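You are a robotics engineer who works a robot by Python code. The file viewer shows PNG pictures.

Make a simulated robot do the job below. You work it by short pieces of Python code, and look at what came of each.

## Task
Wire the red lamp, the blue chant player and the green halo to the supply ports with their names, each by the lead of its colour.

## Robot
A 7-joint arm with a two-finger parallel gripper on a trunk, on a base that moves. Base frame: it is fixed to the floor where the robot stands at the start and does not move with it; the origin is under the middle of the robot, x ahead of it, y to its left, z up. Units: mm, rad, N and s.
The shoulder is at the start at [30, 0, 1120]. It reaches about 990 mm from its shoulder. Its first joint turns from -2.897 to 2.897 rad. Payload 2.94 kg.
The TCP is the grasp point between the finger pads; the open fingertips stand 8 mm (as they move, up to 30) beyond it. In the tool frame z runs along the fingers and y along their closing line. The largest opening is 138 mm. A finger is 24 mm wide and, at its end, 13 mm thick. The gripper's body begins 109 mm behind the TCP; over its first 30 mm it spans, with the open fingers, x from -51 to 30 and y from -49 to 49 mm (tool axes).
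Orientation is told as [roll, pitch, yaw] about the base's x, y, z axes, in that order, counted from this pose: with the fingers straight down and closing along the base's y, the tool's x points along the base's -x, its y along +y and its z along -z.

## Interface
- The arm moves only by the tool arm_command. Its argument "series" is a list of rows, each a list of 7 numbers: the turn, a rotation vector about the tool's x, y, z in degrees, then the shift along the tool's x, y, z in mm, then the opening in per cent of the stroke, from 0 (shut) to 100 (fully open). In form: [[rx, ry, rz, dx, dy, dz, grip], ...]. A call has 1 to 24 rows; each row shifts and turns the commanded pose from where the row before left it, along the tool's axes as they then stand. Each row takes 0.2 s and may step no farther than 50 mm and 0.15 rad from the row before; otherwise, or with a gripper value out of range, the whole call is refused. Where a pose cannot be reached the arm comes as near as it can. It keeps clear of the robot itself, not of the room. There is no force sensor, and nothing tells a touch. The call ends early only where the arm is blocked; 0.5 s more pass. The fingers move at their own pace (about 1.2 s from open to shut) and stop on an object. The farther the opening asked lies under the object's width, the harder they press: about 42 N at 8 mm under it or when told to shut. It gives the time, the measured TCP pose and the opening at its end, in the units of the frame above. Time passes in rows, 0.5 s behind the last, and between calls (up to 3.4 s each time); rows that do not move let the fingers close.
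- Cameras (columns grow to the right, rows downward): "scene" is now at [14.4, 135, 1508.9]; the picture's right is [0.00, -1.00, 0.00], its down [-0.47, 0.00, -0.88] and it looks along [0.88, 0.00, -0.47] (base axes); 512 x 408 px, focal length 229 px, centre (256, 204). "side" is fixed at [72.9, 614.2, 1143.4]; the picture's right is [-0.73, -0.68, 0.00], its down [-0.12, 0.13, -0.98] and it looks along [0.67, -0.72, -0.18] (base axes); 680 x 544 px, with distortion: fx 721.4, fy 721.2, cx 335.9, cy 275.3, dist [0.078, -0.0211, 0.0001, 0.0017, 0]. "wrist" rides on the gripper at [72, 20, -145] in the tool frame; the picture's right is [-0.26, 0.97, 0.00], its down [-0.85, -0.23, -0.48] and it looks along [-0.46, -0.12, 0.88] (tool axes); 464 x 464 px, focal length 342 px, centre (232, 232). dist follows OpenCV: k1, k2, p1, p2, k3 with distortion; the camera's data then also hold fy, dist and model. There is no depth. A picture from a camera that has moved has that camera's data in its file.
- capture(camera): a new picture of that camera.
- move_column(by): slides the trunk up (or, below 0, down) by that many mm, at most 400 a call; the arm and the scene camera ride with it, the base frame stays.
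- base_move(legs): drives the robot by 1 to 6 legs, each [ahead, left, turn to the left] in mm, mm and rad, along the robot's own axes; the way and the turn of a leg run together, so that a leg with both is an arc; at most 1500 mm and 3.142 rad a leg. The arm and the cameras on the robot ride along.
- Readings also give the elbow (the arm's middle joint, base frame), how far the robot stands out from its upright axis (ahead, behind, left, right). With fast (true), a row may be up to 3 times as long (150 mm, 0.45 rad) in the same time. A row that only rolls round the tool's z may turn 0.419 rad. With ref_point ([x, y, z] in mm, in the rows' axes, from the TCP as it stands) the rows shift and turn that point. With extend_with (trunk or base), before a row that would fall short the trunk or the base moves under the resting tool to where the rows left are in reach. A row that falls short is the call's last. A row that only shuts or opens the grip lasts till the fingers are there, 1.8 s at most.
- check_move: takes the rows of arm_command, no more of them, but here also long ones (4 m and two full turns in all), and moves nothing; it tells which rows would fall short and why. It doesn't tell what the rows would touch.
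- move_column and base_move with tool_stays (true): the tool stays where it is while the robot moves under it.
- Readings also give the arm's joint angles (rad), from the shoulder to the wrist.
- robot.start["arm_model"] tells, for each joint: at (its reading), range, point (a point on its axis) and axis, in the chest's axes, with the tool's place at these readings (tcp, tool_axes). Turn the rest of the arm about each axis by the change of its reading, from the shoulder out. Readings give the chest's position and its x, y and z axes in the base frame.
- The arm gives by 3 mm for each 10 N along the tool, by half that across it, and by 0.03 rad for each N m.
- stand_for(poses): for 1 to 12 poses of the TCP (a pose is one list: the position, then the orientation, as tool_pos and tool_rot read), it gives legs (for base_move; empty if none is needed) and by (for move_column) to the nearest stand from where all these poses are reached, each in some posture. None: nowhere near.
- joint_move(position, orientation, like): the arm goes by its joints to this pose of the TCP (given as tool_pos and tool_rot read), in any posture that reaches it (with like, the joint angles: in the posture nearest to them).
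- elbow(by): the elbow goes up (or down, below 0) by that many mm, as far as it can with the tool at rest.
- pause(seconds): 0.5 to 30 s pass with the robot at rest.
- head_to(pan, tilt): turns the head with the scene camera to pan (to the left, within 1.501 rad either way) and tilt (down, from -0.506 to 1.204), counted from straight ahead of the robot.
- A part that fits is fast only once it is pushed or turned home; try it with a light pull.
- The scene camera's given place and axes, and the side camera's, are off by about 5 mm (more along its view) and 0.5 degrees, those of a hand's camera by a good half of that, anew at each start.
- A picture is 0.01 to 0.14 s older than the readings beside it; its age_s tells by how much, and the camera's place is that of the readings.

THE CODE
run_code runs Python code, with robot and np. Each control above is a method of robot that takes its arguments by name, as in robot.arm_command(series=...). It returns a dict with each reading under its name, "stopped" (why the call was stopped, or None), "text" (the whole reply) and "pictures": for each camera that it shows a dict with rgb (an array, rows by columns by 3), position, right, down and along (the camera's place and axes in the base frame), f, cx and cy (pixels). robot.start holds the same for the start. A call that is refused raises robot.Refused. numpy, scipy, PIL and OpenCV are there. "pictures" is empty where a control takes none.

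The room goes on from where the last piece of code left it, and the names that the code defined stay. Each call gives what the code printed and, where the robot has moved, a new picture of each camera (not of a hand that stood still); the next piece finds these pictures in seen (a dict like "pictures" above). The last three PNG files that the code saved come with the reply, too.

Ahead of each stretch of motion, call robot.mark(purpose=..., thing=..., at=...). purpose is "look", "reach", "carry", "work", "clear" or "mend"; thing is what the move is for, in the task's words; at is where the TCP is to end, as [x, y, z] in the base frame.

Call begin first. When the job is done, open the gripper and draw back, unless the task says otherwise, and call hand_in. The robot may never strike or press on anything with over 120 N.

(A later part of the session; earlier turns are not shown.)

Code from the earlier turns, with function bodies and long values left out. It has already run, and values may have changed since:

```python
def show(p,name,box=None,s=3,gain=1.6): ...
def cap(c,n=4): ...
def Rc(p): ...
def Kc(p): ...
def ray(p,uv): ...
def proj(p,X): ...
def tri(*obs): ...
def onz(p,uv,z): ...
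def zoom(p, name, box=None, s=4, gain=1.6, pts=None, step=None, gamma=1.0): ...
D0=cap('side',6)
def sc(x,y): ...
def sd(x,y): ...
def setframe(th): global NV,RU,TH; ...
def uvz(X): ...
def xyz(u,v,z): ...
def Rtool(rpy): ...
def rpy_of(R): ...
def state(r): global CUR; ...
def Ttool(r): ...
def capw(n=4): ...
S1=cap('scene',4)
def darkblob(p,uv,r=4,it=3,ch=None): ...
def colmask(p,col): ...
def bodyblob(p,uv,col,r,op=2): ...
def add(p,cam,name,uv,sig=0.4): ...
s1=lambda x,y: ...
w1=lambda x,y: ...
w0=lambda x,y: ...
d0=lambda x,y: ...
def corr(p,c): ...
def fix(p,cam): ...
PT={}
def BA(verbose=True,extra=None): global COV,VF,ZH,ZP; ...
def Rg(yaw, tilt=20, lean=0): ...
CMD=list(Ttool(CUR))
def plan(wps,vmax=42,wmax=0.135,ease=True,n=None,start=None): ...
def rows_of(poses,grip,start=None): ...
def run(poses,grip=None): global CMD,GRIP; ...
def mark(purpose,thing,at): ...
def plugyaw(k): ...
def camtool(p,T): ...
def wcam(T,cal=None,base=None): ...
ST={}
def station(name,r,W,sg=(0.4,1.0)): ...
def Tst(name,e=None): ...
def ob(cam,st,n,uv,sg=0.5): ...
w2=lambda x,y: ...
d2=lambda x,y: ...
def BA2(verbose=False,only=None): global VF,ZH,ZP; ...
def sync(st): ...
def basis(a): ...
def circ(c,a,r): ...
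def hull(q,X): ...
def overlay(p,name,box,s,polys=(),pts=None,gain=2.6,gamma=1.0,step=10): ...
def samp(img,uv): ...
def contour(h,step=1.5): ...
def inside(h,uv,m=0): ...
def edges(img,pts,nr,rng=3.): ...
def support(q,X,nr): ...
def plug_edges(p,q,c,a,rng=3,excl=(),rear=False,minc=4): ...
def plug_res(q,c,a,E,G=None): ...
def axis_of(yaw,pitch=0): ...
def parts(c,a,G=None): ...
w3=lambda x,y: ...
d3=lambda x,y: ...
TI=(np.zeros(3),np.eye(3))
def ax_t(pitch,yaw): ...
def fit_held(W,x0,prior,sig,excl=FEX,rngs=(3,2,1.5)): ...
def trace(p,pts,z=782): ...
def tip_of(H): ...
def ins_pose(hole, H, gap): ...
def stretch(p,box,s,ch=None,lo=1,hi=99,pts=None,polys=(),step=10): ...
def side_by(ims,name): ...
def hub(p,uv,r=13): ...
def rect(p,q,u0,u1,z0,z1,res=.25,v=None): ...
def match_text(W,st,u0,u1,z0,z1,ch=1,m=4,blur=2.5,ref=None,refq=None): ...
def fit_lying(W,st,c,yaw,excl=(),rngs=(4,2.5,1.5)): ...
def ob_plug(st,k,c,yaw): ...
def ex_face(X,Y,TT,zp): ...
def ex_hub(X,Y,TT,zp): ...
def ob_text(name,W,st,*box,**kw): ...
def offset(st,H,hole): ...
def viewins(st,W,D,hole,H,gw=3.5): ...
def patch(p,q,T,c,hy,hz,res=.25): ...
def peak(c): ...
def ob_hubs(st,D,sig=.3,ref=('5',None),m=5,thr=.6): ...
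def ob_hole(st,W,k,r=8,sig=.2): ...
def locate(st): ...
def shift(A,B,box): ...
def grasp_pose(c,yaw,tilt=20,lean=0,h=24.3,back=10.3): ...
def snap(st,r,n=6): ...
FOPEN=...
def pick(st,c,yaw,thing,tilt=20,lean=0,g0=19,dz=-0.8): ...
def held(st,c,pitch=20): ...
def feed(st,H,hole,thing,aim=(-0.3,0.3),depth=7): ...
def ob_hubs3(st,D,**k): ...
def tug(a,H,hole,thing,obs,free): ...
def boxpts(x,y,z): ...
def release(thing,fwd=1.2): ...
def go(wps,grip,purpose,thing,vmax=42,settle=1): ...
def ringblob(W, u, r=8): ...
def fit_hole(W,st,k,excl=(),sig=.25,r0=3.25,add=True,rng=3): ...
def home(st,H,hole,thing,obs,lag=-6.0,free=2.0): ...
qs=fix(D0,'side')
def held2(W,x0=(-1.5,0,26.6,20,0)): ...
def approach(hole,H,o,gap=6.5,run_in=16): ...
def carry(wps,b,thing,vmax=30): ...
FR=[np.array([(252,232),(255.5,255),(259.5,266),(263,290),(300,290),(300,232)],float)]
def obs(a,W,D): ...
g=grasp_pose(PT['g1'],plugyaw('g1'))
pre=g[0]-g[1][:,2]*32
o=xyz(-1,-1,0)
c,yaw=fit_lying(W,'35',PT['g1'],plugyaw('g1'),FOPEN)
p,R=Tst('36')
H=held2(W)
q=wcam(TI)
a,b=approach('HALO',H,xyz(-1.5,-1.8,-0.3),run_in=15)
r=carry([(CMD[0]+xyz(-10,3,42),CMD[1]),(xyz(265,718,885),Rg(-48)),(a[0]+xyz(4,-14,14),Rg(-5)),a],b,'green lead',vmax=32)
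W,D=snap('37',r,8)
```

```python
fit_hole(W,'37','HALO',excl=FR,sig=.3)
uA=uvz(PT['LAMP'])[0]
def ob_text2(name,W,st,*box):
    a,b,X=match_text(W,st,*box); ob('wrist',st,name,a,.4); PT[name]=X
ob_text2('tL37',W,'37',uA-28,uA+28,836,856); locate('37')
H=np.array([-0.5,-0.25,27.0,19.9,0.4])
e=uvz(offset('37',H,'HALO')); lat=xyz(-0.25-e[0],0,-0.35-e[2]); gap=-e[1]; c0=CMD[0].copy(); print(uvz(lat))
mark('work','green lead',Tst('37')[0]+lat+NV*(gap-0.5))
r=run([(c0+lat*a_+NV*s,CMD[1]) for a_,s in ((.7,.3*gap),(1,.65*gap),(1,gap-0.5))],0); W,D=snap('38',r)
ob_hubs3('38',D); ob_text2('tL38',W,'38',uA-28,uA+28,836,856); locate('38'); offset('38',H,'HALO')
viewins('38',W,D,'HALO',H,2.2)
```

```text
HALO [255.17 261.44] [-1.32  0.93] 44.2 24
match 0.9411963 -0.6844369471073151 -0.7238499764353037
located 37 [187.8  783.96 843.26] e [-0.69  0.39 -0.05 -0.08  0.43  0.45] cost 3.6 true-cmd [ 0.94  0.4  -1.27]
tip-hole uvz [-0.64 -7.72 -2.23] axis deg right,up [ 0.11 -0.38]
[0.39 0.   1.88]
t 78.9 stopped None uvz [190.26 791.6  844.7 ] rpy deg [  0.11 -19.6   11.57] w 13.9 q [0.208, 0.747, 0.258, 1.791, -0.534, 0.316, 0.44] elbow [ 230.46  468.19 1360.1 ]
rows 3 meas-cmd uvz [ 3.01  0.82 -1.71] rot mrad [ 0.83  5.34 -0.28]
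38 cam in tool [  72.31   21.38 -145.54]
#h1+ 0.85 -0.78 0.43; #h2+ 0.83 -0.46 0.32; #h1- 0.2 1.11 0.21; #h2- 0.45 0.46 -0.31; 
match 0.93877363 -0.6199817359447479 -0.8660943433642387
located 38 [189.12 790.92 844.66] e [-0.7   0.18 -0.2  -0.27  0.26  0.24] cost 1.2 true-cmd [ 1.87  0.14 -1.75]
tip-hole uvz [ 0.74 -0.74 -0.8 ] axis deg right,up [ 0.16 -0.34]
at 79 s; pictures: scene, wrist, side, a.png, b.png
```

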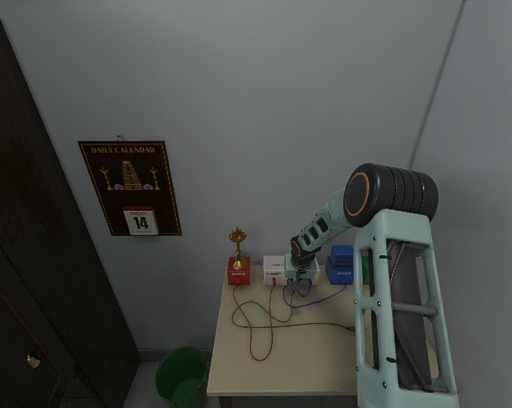

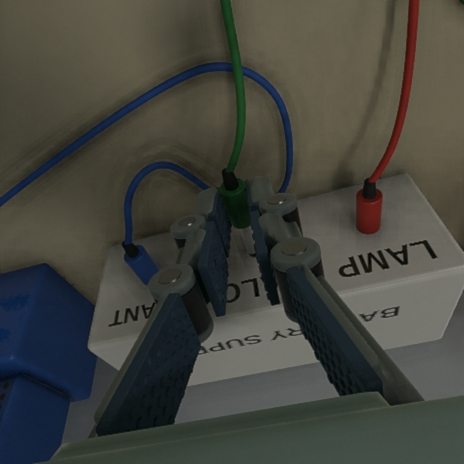

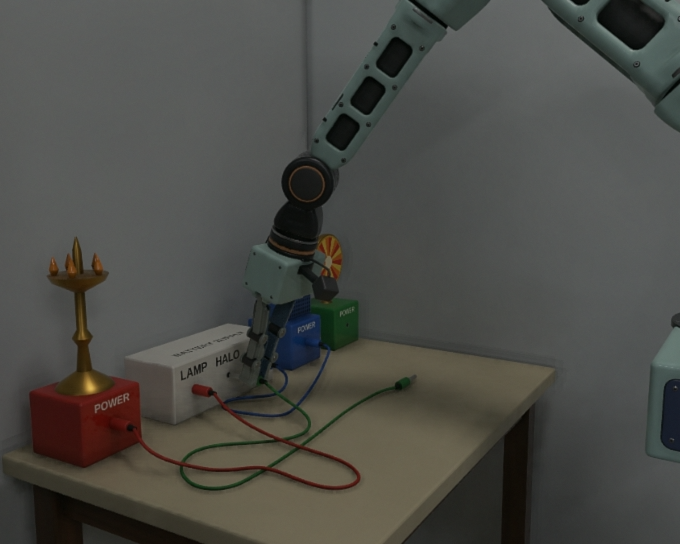

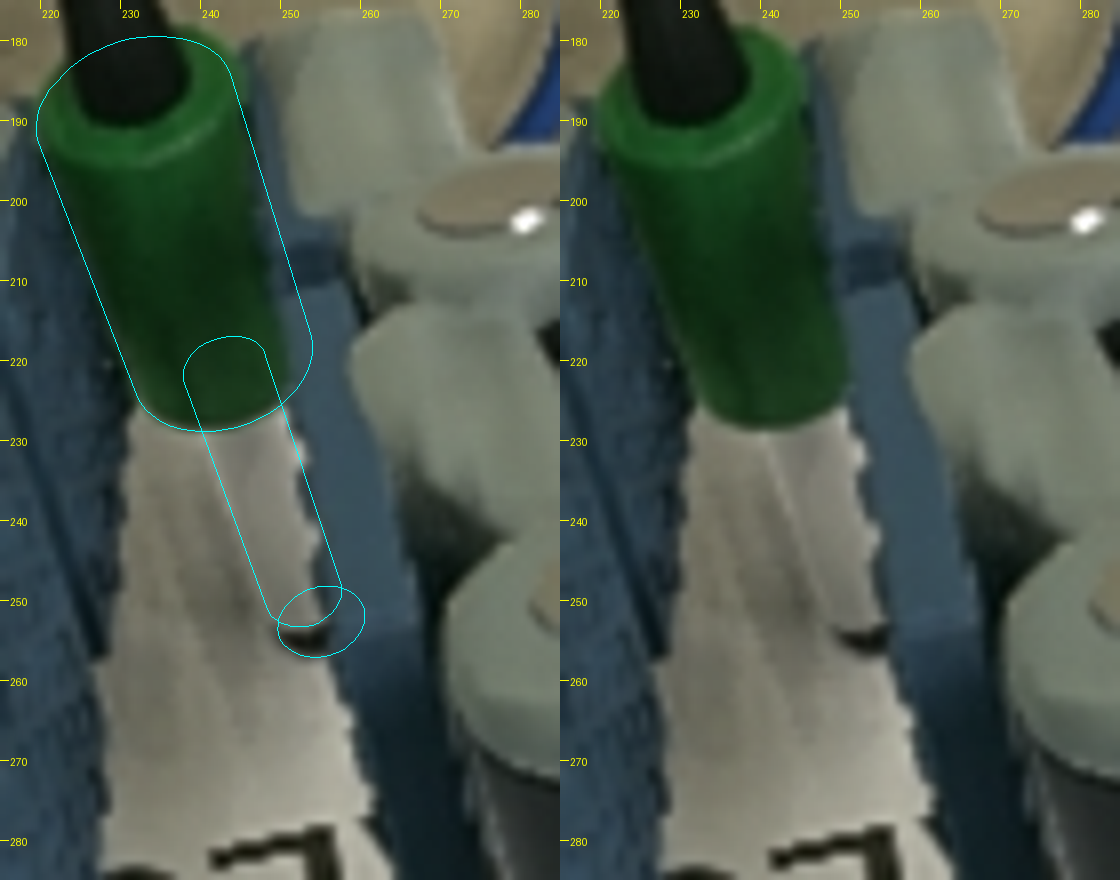

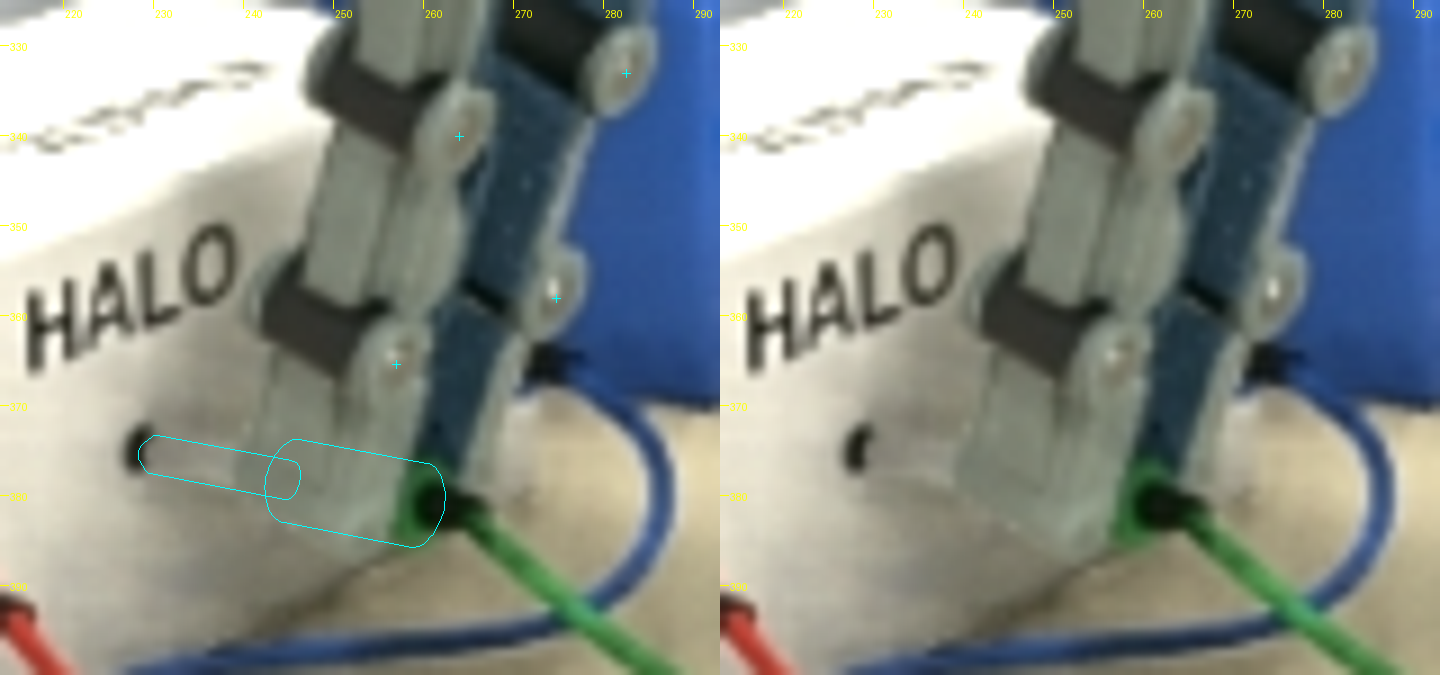

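```python
c0=CMD[0].copy(); mark('work','green lead',Tst('38')[0]+xyz(-0.6,7.7,0.4))
r=run([(c0+xyz(-0.6,s,0.4),CMD[1]) for s in (0.7,2.5,5,7.7)],0); W,D=snap('39',r)
def obs(a,W,D): ob_hubs3(a,D); ob_text2('tL'+a,W,a,uA-28,uA+28,836,856)
obs('39',W,D); locate('39'); offset('39',H,'HALO')
print('plug in grip',shift(ST['37']['W'],W,(221,177,246,202)))
viewins('39',W,D,'HALO',H,2.2)
```

```text
t 79.9 stopped None uvz [188.95 798.84 845.6 ] rpy deg [  0.   -19.42  11.63] w 13.9 q [0.209, 0.761, 0.267, 1.758, -0.527, 0.34, 0.431] elbow [ 231.76  470.88 1360.  ]
rows 4 meas-cmd uvz [ 2.3   0.36 -1.21] rot mrad [-1.63  7.9   0.04]
39 cam in tool [  72.53   21.25 -144.97]
#h1+ 0.85 -0.25 0.14; #h2+ 0.86 -0.31 -0.06; #h1- 0.32 0.51 0.45; #h2- 0.57 1.71 -0.51; 
match 0.94355005 -0.512664906680584 -0.5104431109502912
located 39 [187.9  798.32 845.45] e [-0.52  0.18 -0.   -0.16  0.18  0.2 ] cost 0.7 true-cmd [ 1.25 -0.16 -1.36]
tip-hole uvz [-0.45  6.58 -0.16] axis deg right,up [ 0.13 -0.5 ]
plug in grip [-0.04  0.13  0.99]
at 80 s; pictures: scene, wrist, side, a.png, b.png
```

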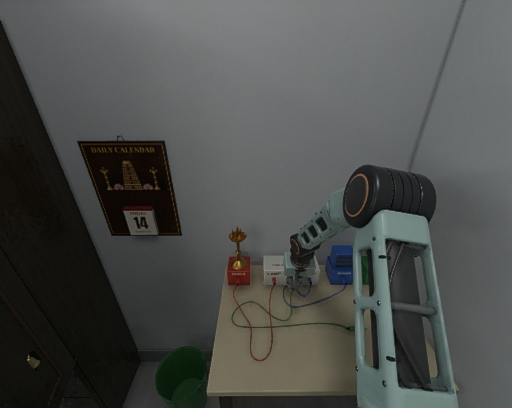

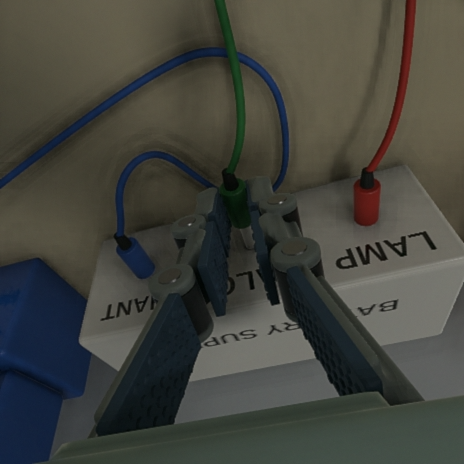

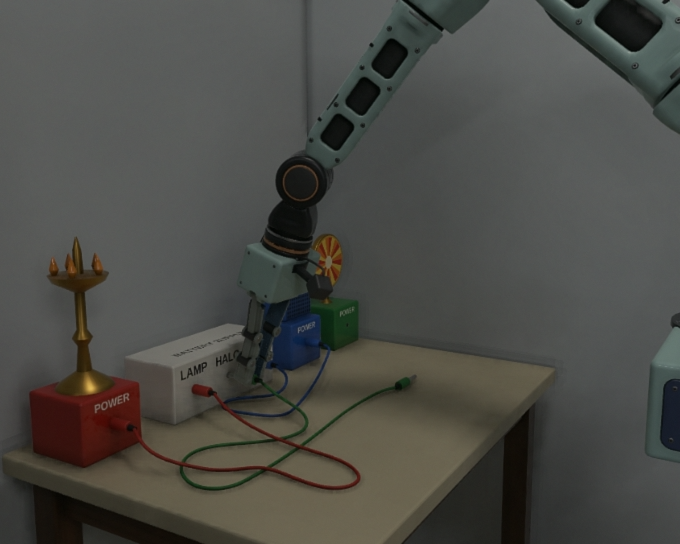

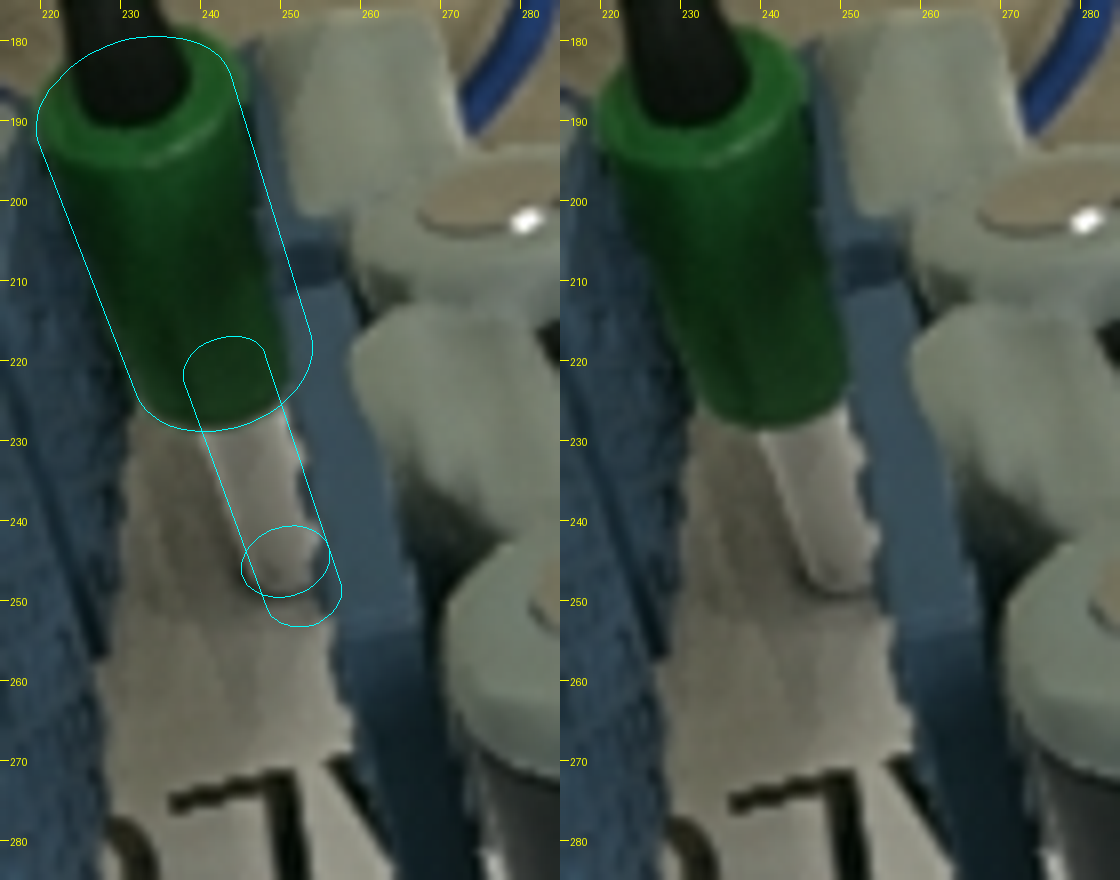

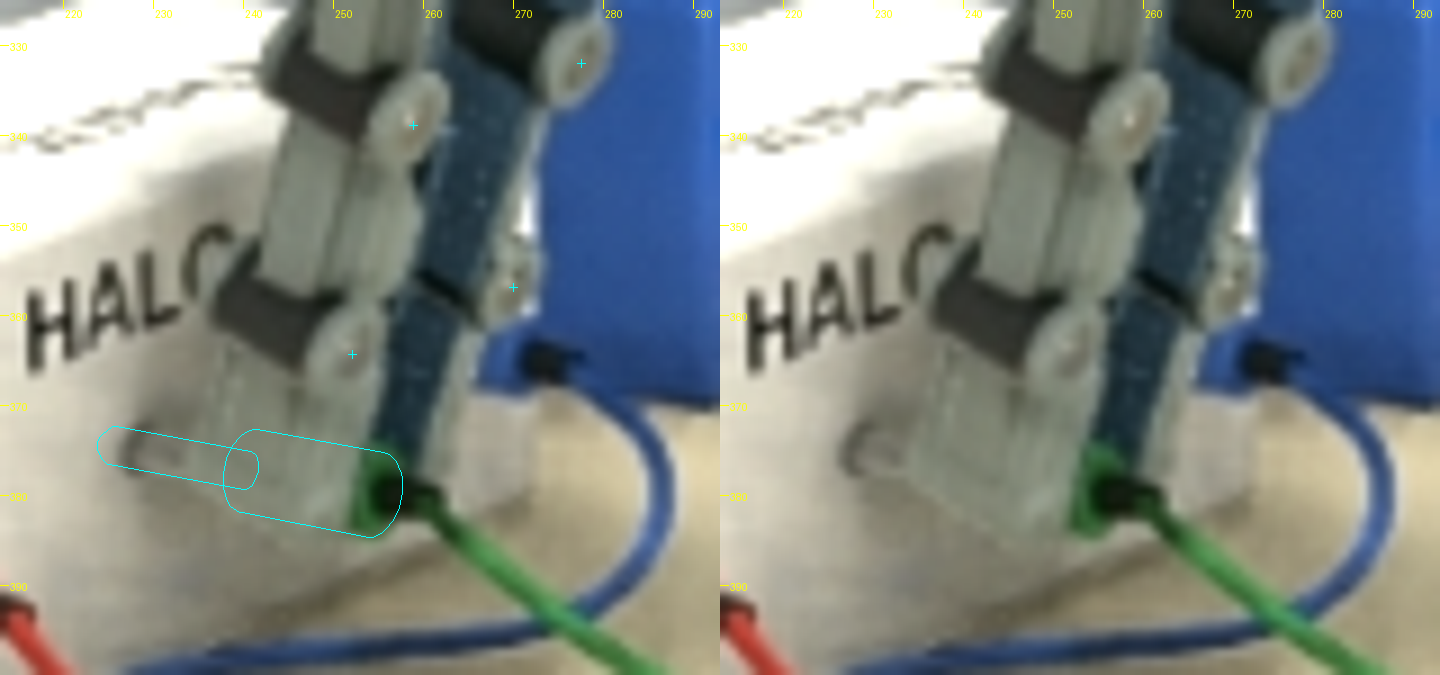

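```python
home('39',H,'HALO','green lead',obs,lag=-7.3,free=0.9)
print('supply',shift(D0,ST['40']['D'],(122,345,170,420)))
```

```text
tip-hole uvz [-0.45  6.58 -0.16] axis deg right,up [ 0.13 -0.5 ]
rem 23.315602990027447 over 7.13723498943675
t 81.6 stopped None uvz [187.6  821.63 844.7 ] rpy deg [ -0.06 -18.74  11.57] w 13.9 q [0.229, 0.822, 0.312, 1.642, -0.543, 0.424, 0.421] elbow [ 236.47  482.86 1340.5 ]
rows 8 meas-cmd uvz [ 0.95 -7.31 -2.11] rot mrad [-4.96 19.46 -1.29]
40 cam in tool [  71.6   19.7 -144.9]
#h1+ 0.82 0.24 -0.83; #h2+ 0.85 0.39 -0.76; #h1- 0.78 0.16 -1.09; #h2- 0.75 0.95 -0.58; 
match 0.9412031 0.7535873083397746 0.4247729778289795
located 40 [188.23 822.28 844.98] e [ 0.41 -0.55  0.35 -0.33  0.15  0.02] cost 1.4 true-cmd [ 1.58 -6.65 -1.83]
tip-hole uvz [-0.03 30.22 -1.26] axis deg right,up [ 0.2  -1.22]
plug in grip [-0.4   0.19  0.88]
back 9.1513811587593
t 82.4 stopped None uvz [187.71 821.2  844.4 ] rpy deg [  0.06 -19.54  11.52] w 13.9 q [0.225, 0.808, 0.3, 1.669, -0.548, 0.391, 0.431] elbow [ 237.21  481.06 1344.  ]
rows 3 meas-cmd uvz [ 1.06  1.41 -2.41] rot mrad [-0.29  6.13 -1.62]
41 cam in tool [  71.29   19.17 -144.23]
#h1+ 0.88 0.5 -1.17; #h2+ 0.82 0.92 -1.11; #h1- 0.79 0.41 -1.19; #h2- 0.72 1.68 -1.06; 
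match 0.9402676 0.41793929040431976 0.37024665623903275
located 41 [188.3  822.08 844.61] e [ 0.26 -0.31  0.48 -0.44  0.25  0.1 ] cost 2.0 true-cmd [ 1.65  2.29 -2.2 ]
tip-hole uvz [-0.02 30.4  -0.87] axis deg right,up [ 0.18 -0.37]
plug in grip [-0.    0.03  0.99]
supply [0.01 0.02 1.  ]
at 82 s; pictures: scene, wrist, side
```

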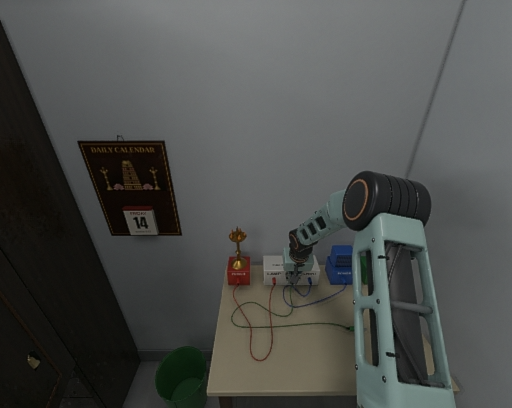

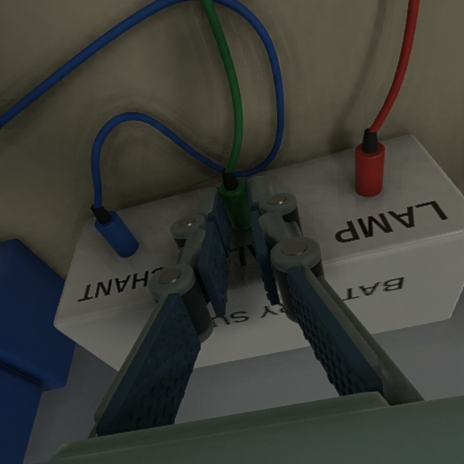

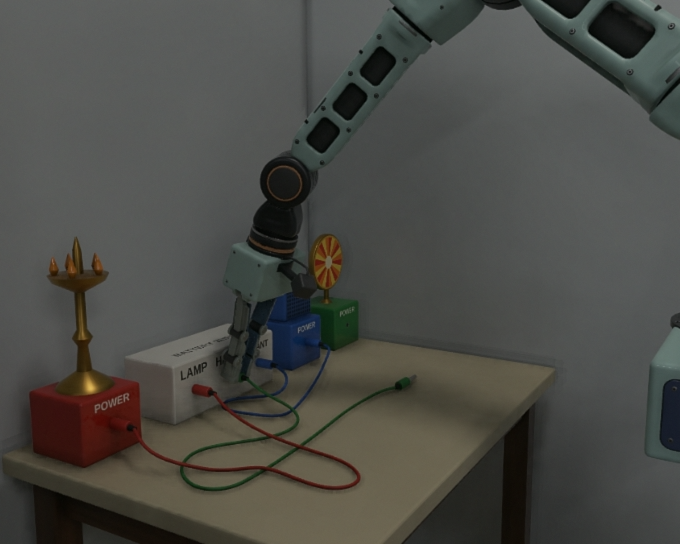

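```python
u=proj(qs,PT['g2'])[0].astype(int); print('g2',shift(D0,ST['41']['D'],(u[0]-9,u[1]-7,u[0]+11,u[1]+7)))
release('green lead',fwd=0.0)
g=grasp_pose(PT['g2'],plugyaw('g2')); pre=g[0]-g[1][:,2]*32; o=xyz(-1.5,-1,0)
r=go([(xyz(205,780,893),Rg(-12)),(pre-g[1][:,2]*28+xyz(-12,12,0)+o,Rg(-82)),(pre+o,g[1])],19,'reach','green lead',settle=0)
W,D=snap('42',r)
c,yaw=fit_lying(W,'42',PT['g2'],plugyaw('g2'),FOPEN)
q=wcam(Tst('42')); overlay(W,'a.png',(130,80,330,280),5,[hull(q,X) for X in parts(c,axis_of(yaw))],gain=2.5)
overlay(D,'b.png',(160,220,420,420),4.5,gain=2)
```

```text
g2 [0.09 0.07 0.97]
t 84.0 stopped None uvz [187.33 810.34 875.9 ] rpy deg [  0.06 -19.65  11.52] w 26.4 q [0.25, 0.733, 0.33, 1.714, -0.524, 0.422, 0.414] elbow [ 235.21  465.03 1363.3 ]
rows 4 meas-cmd uvz [0.76 0.76 0.88] rot mrad [ 0.11  4.17 -1.62]
14 every row is in reach
t 87.3 stopped None uvz [348.71 654.34 842.6 ] rpy deg [ -0.17 -20.05 -79.98] w 26.4 q [-0.117, 0.705, -0.34, 1.923, -0.264, 0.52, 1.688] elbow [ 163.82  461.21 1375.2 ]
rows 14 meas-cmd uvz [2.46 0.78 1.1 ] rot mrad [-1.41  2.62  2.09]
42 cam in tool [  72.17   19.49 -144.78]
lying [370.5  654.48 787.13] -93.2 rms 0.41 99
at 87 s; pictures: scene, wrist, side, a.png, b.png
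```

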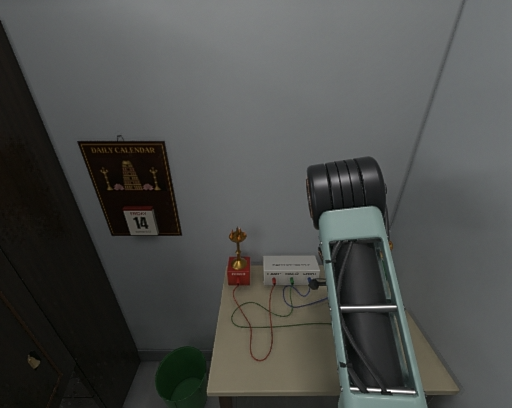

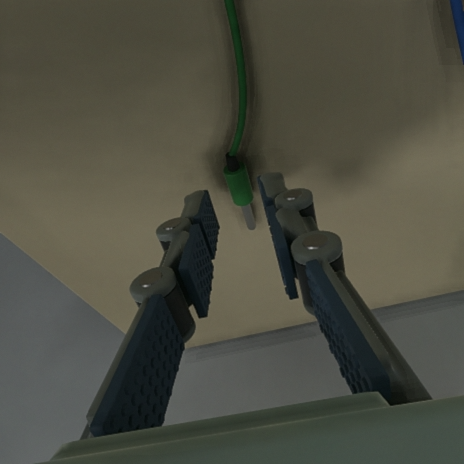

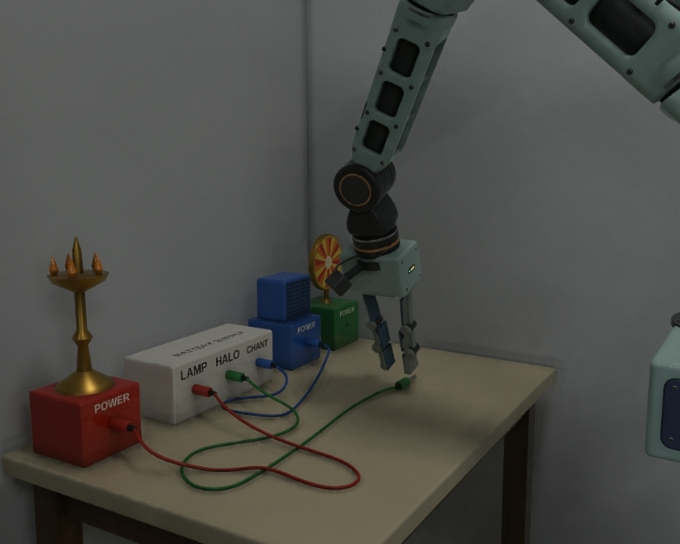

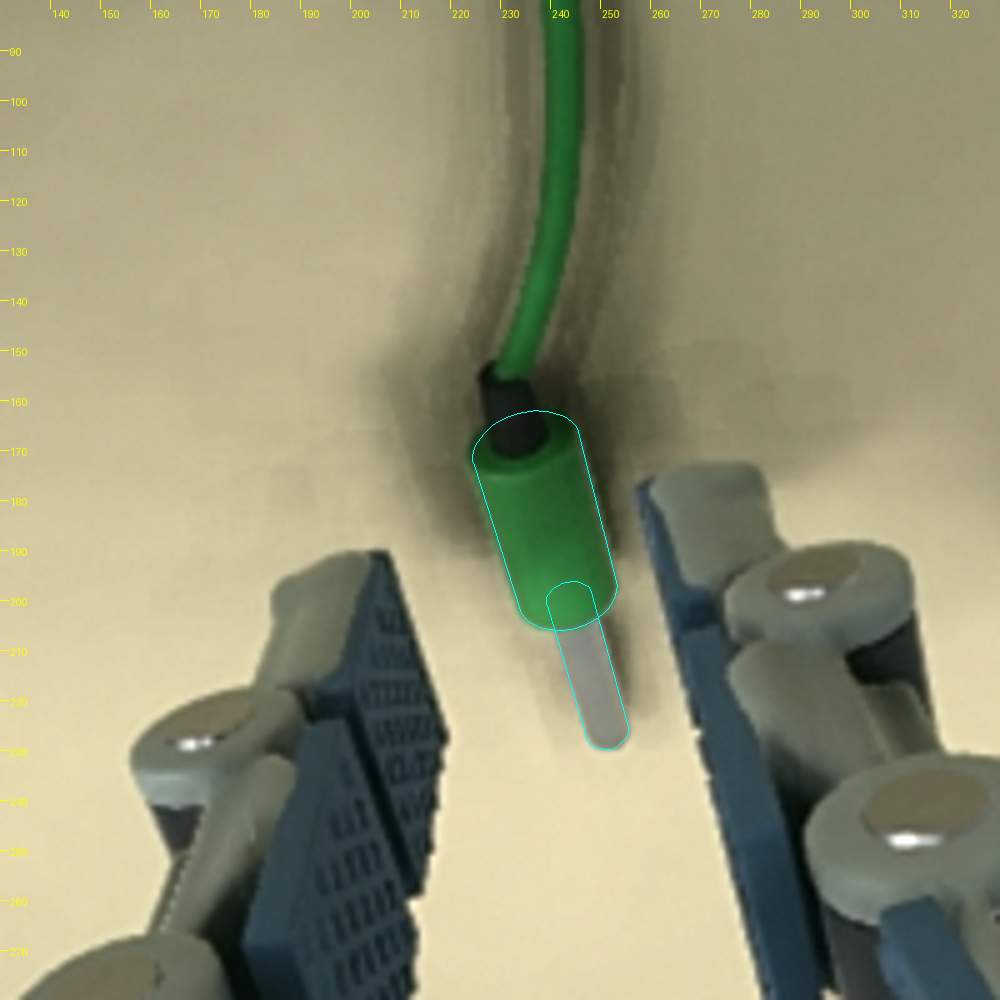

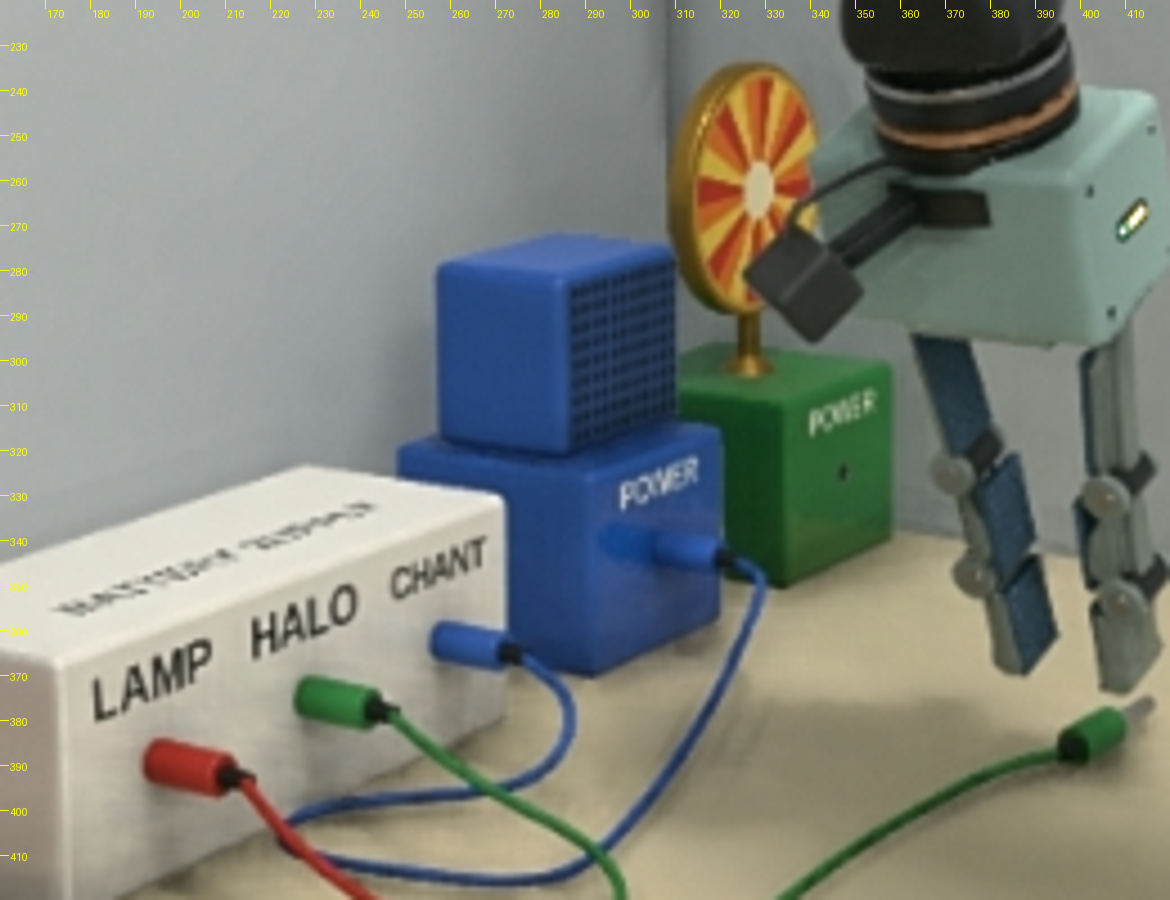

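```python
r=pick('42',c-NV*0.1-axis_of(yaw)*0.9,-92.8,'green lead',dz=-0.3); W,D=snap('43',r)
H5=H.copy()
p,R=Tst('43'); print('expected',R.T@(c-p)); H=held2(W)
q=wcam(TI); side_by([overlay(W,None,(205,160,285,280),7,[hull(q,X) for X in parts(H[:3],ax_t(*H[3:]))],gain=3),overlay(D,None,(365,330,435,400),10)],'a.png')
# the room's corner as a vertical line
def hray(p,uv):
    o,d=ray(p,uv); return uvz(o)[:2],uvz(d)[:2]
S1c=fix(S1,'scene'); qs=fix(D0,'side')
(o1,d1),(o2,d2_)=hray(S1c,(389,232)),hray(qs,(307.5,150)); t=np.linalg.solve(np.c_[d1,-d2_],o2-o1); print('corner u,v',o1+d1*t[0])
print('table right edge',uvz(onz(S1c,s1(1297,850),780)),uvz(onz(S1c,s1(945,312),780)))
W1c=wcam(Tst('1')); print('skirting foot',uvz(onz(W1c,(166,10),0)),uvz(onz(W1c,(204,130),0)))
```

```text
move [ 10.41   0.69 -31.33]
t 89.4 stopped None uvz [358.59 655.6  811.7 ] rpy deg [ -0.17 -20.11 -80.73] w 14.0 q [-0.096, 0.784, -0.34, 1.901, -0.25, 0.464, 1.691] elbow [ 167.19  478.38 1351.  ]
rows 7 meas-cmd uvz [1.93 1.34 1.54] rot mrad [-4.11  4.29 -0.73]
43 cam in tool [  73.08   19.79 -144.49]
expected [-3.21 -0.49 26.79]
held [-1.51 -0.36 26.58 19.92  1.74] tip [-40.91   0.91  40.86] n [25, 18] rms 0.48793723093717295
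corner u,v [614.27 981.93]
table right edge [589.91 484.53 780.  ] [594.98 858.25 780.  ]
skirting foot [603.95 153.6    0.  ] [601.44 526.41   0.  ]
at 89 s; pictures: scene, wrist, side, a.png
```

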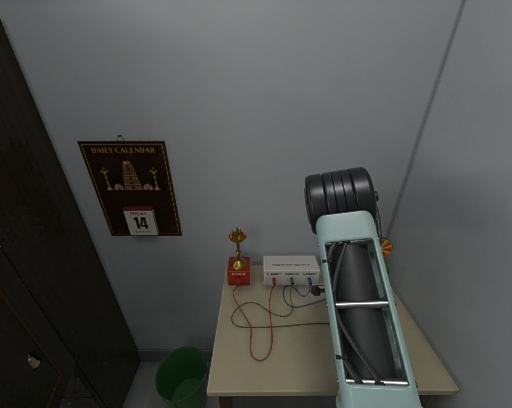

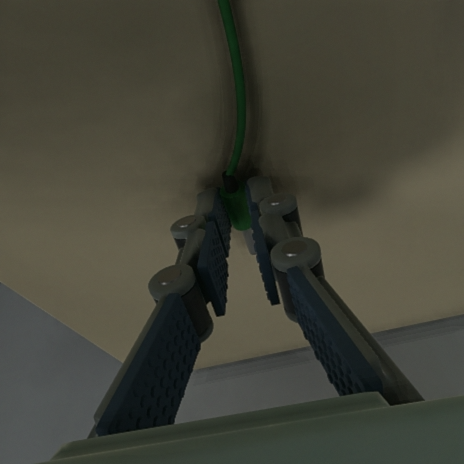

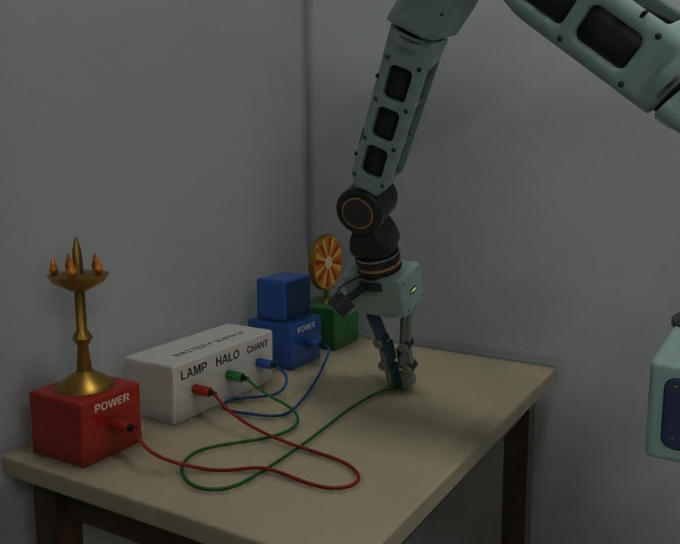

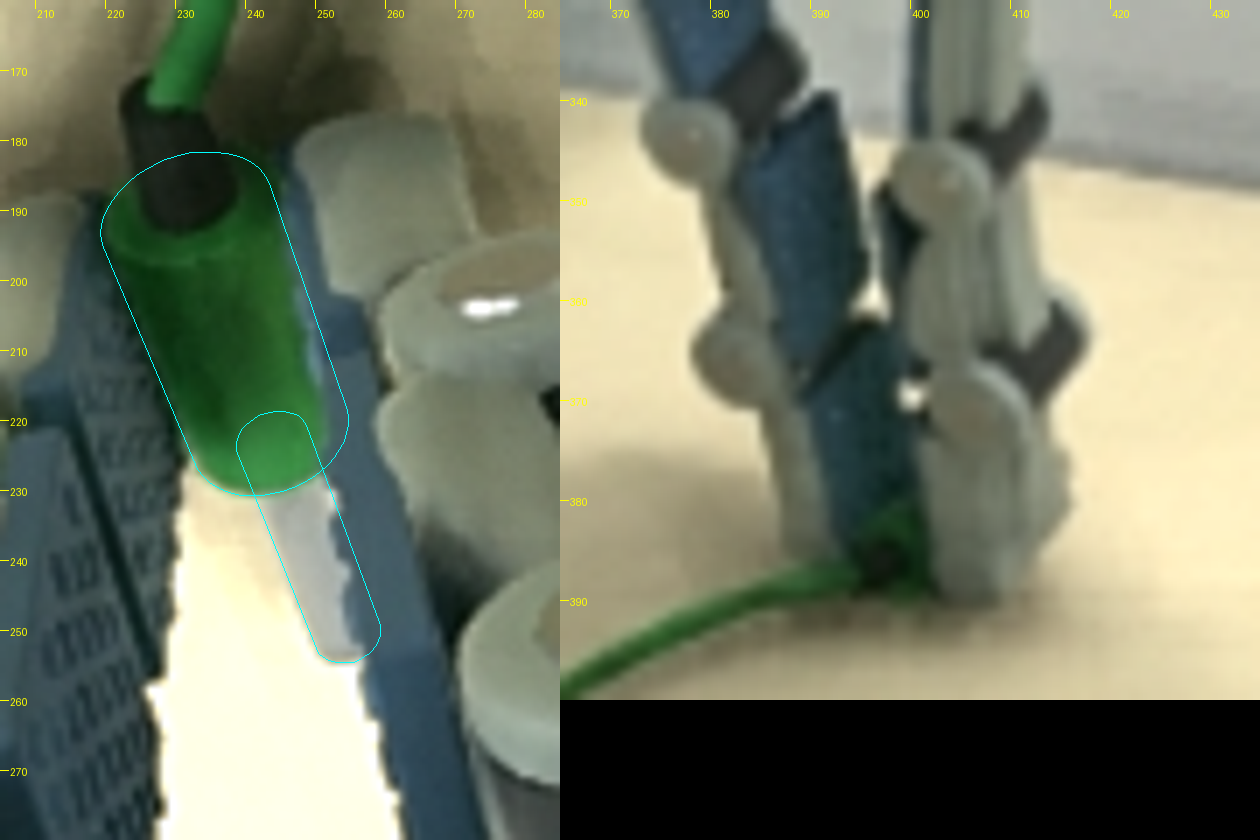

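```python
H=np.array([-1.5,-0.2,26.7,19.9,1.2])
a,b=approach('haloH',H,xyz(-1.5,-1.5,0.2),run_in=16); print(uvz(a[0]),uvz(b[0]))
r=carry([(CMD[0]+xyz(4,2,32),Rg(-91)),(xyz(455,690,862),Rg(-48)),(a[0]+xyz(-5,-18,5),Rg(-5)),a],b,'green lead',vmax=28)
W,D=snap('44',r,8)
ob_hubs3('44',D); locate('44')
viewins('44',W,D,'haloH',H,3); offset('44',H,'haloH')
```

```text
[526.95 766.61 844.59] [526.95 782.61 844.59]
18 every row is in reach
t 93.5 stopped None uvz [528.25 781.94 844.2 ] rpy deg [ -0.17 -20.17  10.71] w 14.0 q [0.991, 1.047, 0.646, 1.354, -0.583, 0.623, -0.251] elbow [ 444.97  399.19 1279.2 ]
rows 18 meas-cmd uvz [ 1.3  -0.67 -0.39] rot mrad [-1.89 -5.12 -4.27]
44 cam in tool [  72.26   19.11 -145.06]
#h1+ 0.76 0.98 0.01; #h2+ 0.63 1.0 -0.27; #h1- 0.66 -0.5 0.59; #h2- 0.5 1.51 0.14; 
located 44 [528.25 782.25 843.99] e [ 0.22  0.22 -0.13 -0.01 -0.   -0.02] cost 0.2 true-cmd [ 1.3  -0.35 -0.6 ]
tip-hole uvz [ 0.07 -8.26 -0.18] axis deg right,up [0.25 0.24]
at 94 s; pictures: scene, wrist, side, a.png, b.png
```

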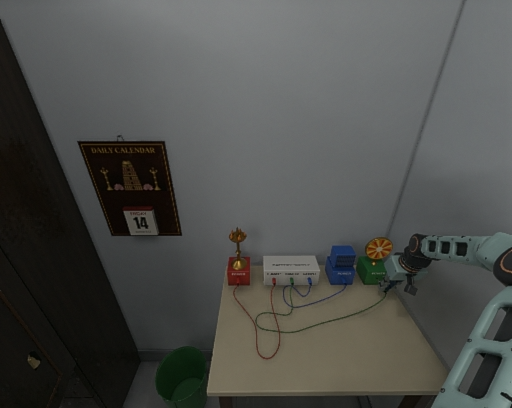

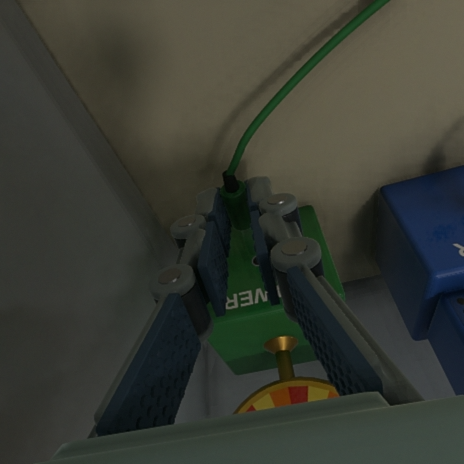

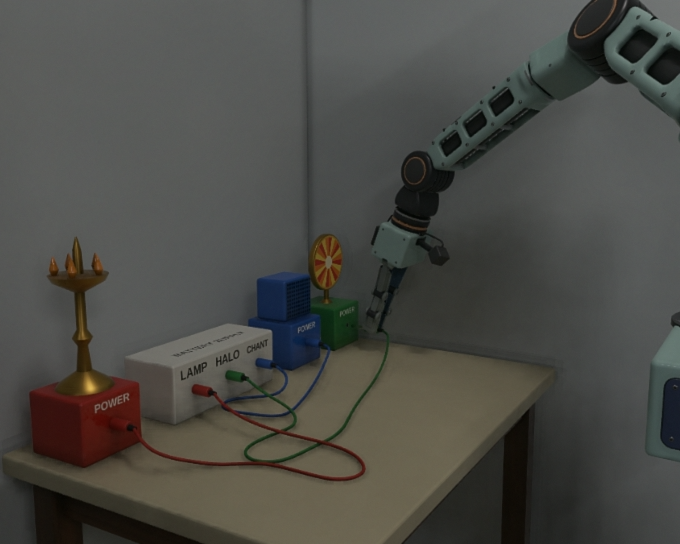

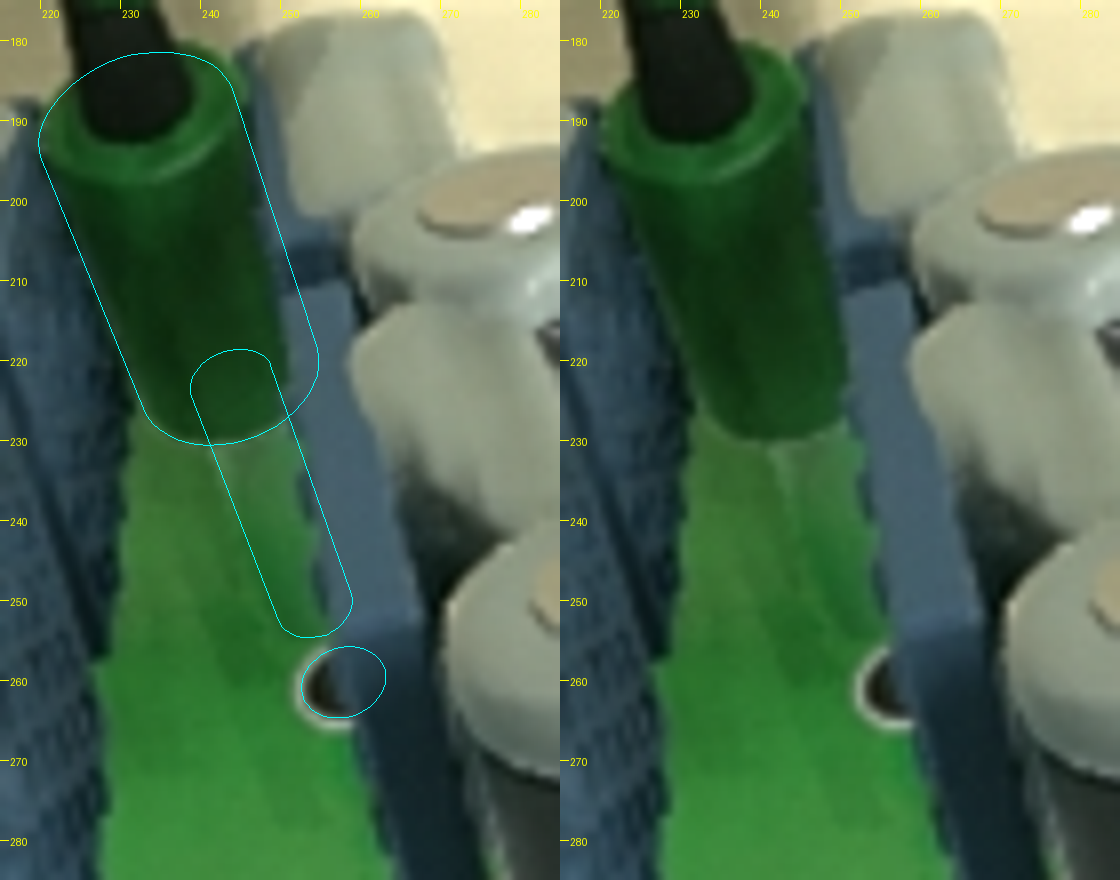

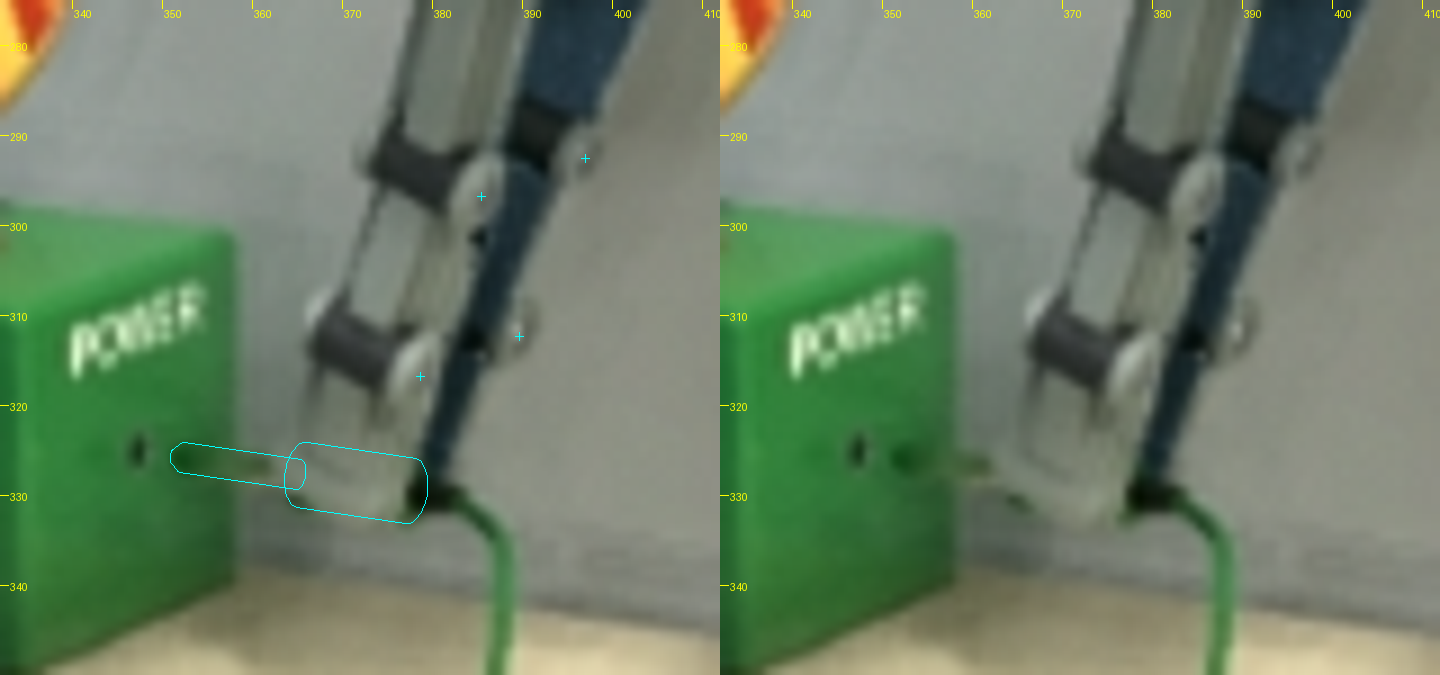

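```python
fit_hole(W,'44','haloH',excl=FR,sig=.3); locate('44'); W44=W; q44=wcam(Tst('44')); uH=uvz(PT['haloH'])[0]
r=feed('44',H,'haloH','green lead',aim=(-0.15,-0.3)); W,D=snap('45',r)
def obs(a,W,D,box=(3,19)):
    ob_hubs3(a,D); x,y,X=match_text(W,a,uH+box[0],uH+box[1],838,855,ch=0,blur=.5,ref=W44,refq=q44); ob('wrist',a,'tH'+a,x,.3); PT['tH'+a]=X
obs('45',W,D); locate('45'); offset('45',H,'haloH')
print('plug in grip',shift(W44,W,(221,177,246,202)))
viewins('45',W,D,'haloH',H,3)
```

```text
haloH [258.14 260.58] [0.19 0.32] 33.2 20
located 44 [528.31 782.15 843.84] e [ 0.13  0.13 -0.28 -0.02  0.1  -0.06] cost 0.3 true-cmd [ 1.37 -0.46 -0.75]
tip-hole uvz [ 0.13 -8.36 -0.34] axis deg right,up [0.25 0.23]
t 95.0 stopped None uvz [527.22 798.12 844.2 ] rpy deg [  0.17 -20.11  10.83] w 14.0 q [0.958, 1.079, 0.648, 1.279, -0.576, 0.663, -0.26] elbow [ 441.72  406.95 1264.8 ]
rows 6 meas-cmd uvz [ 0.55  0.15 -0.42] rot mrad [ 3.46 -3.08 -0.22]
45 cam in tool [  71.25   19.81 -144.88]
#h1+ 0.77 -0.62 -0.56; #h2+ 0.64 0.34 -1.19; #h1- 0.71 -2.59 0.25; #h2- 0.69 -1.51 -0.57; 
match 0.8673485 0.7054573781788349 0.10376860201358795
located 45 [527.9 798.4 844.4] e [-0.05 -0.66  0.25  0.03  0.05 -0.07] cost 0.6 true-cmd [ 1.24  0.43 -0.23]
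tip-hole uvz [-0.49  7.83  0.1 ] axis deg right,up [0.11 0.1 ]
plug in grip [-0.01  0.01  0.99]
at 95 s; pictures: scene, wrist, side, a.png, b.png
```

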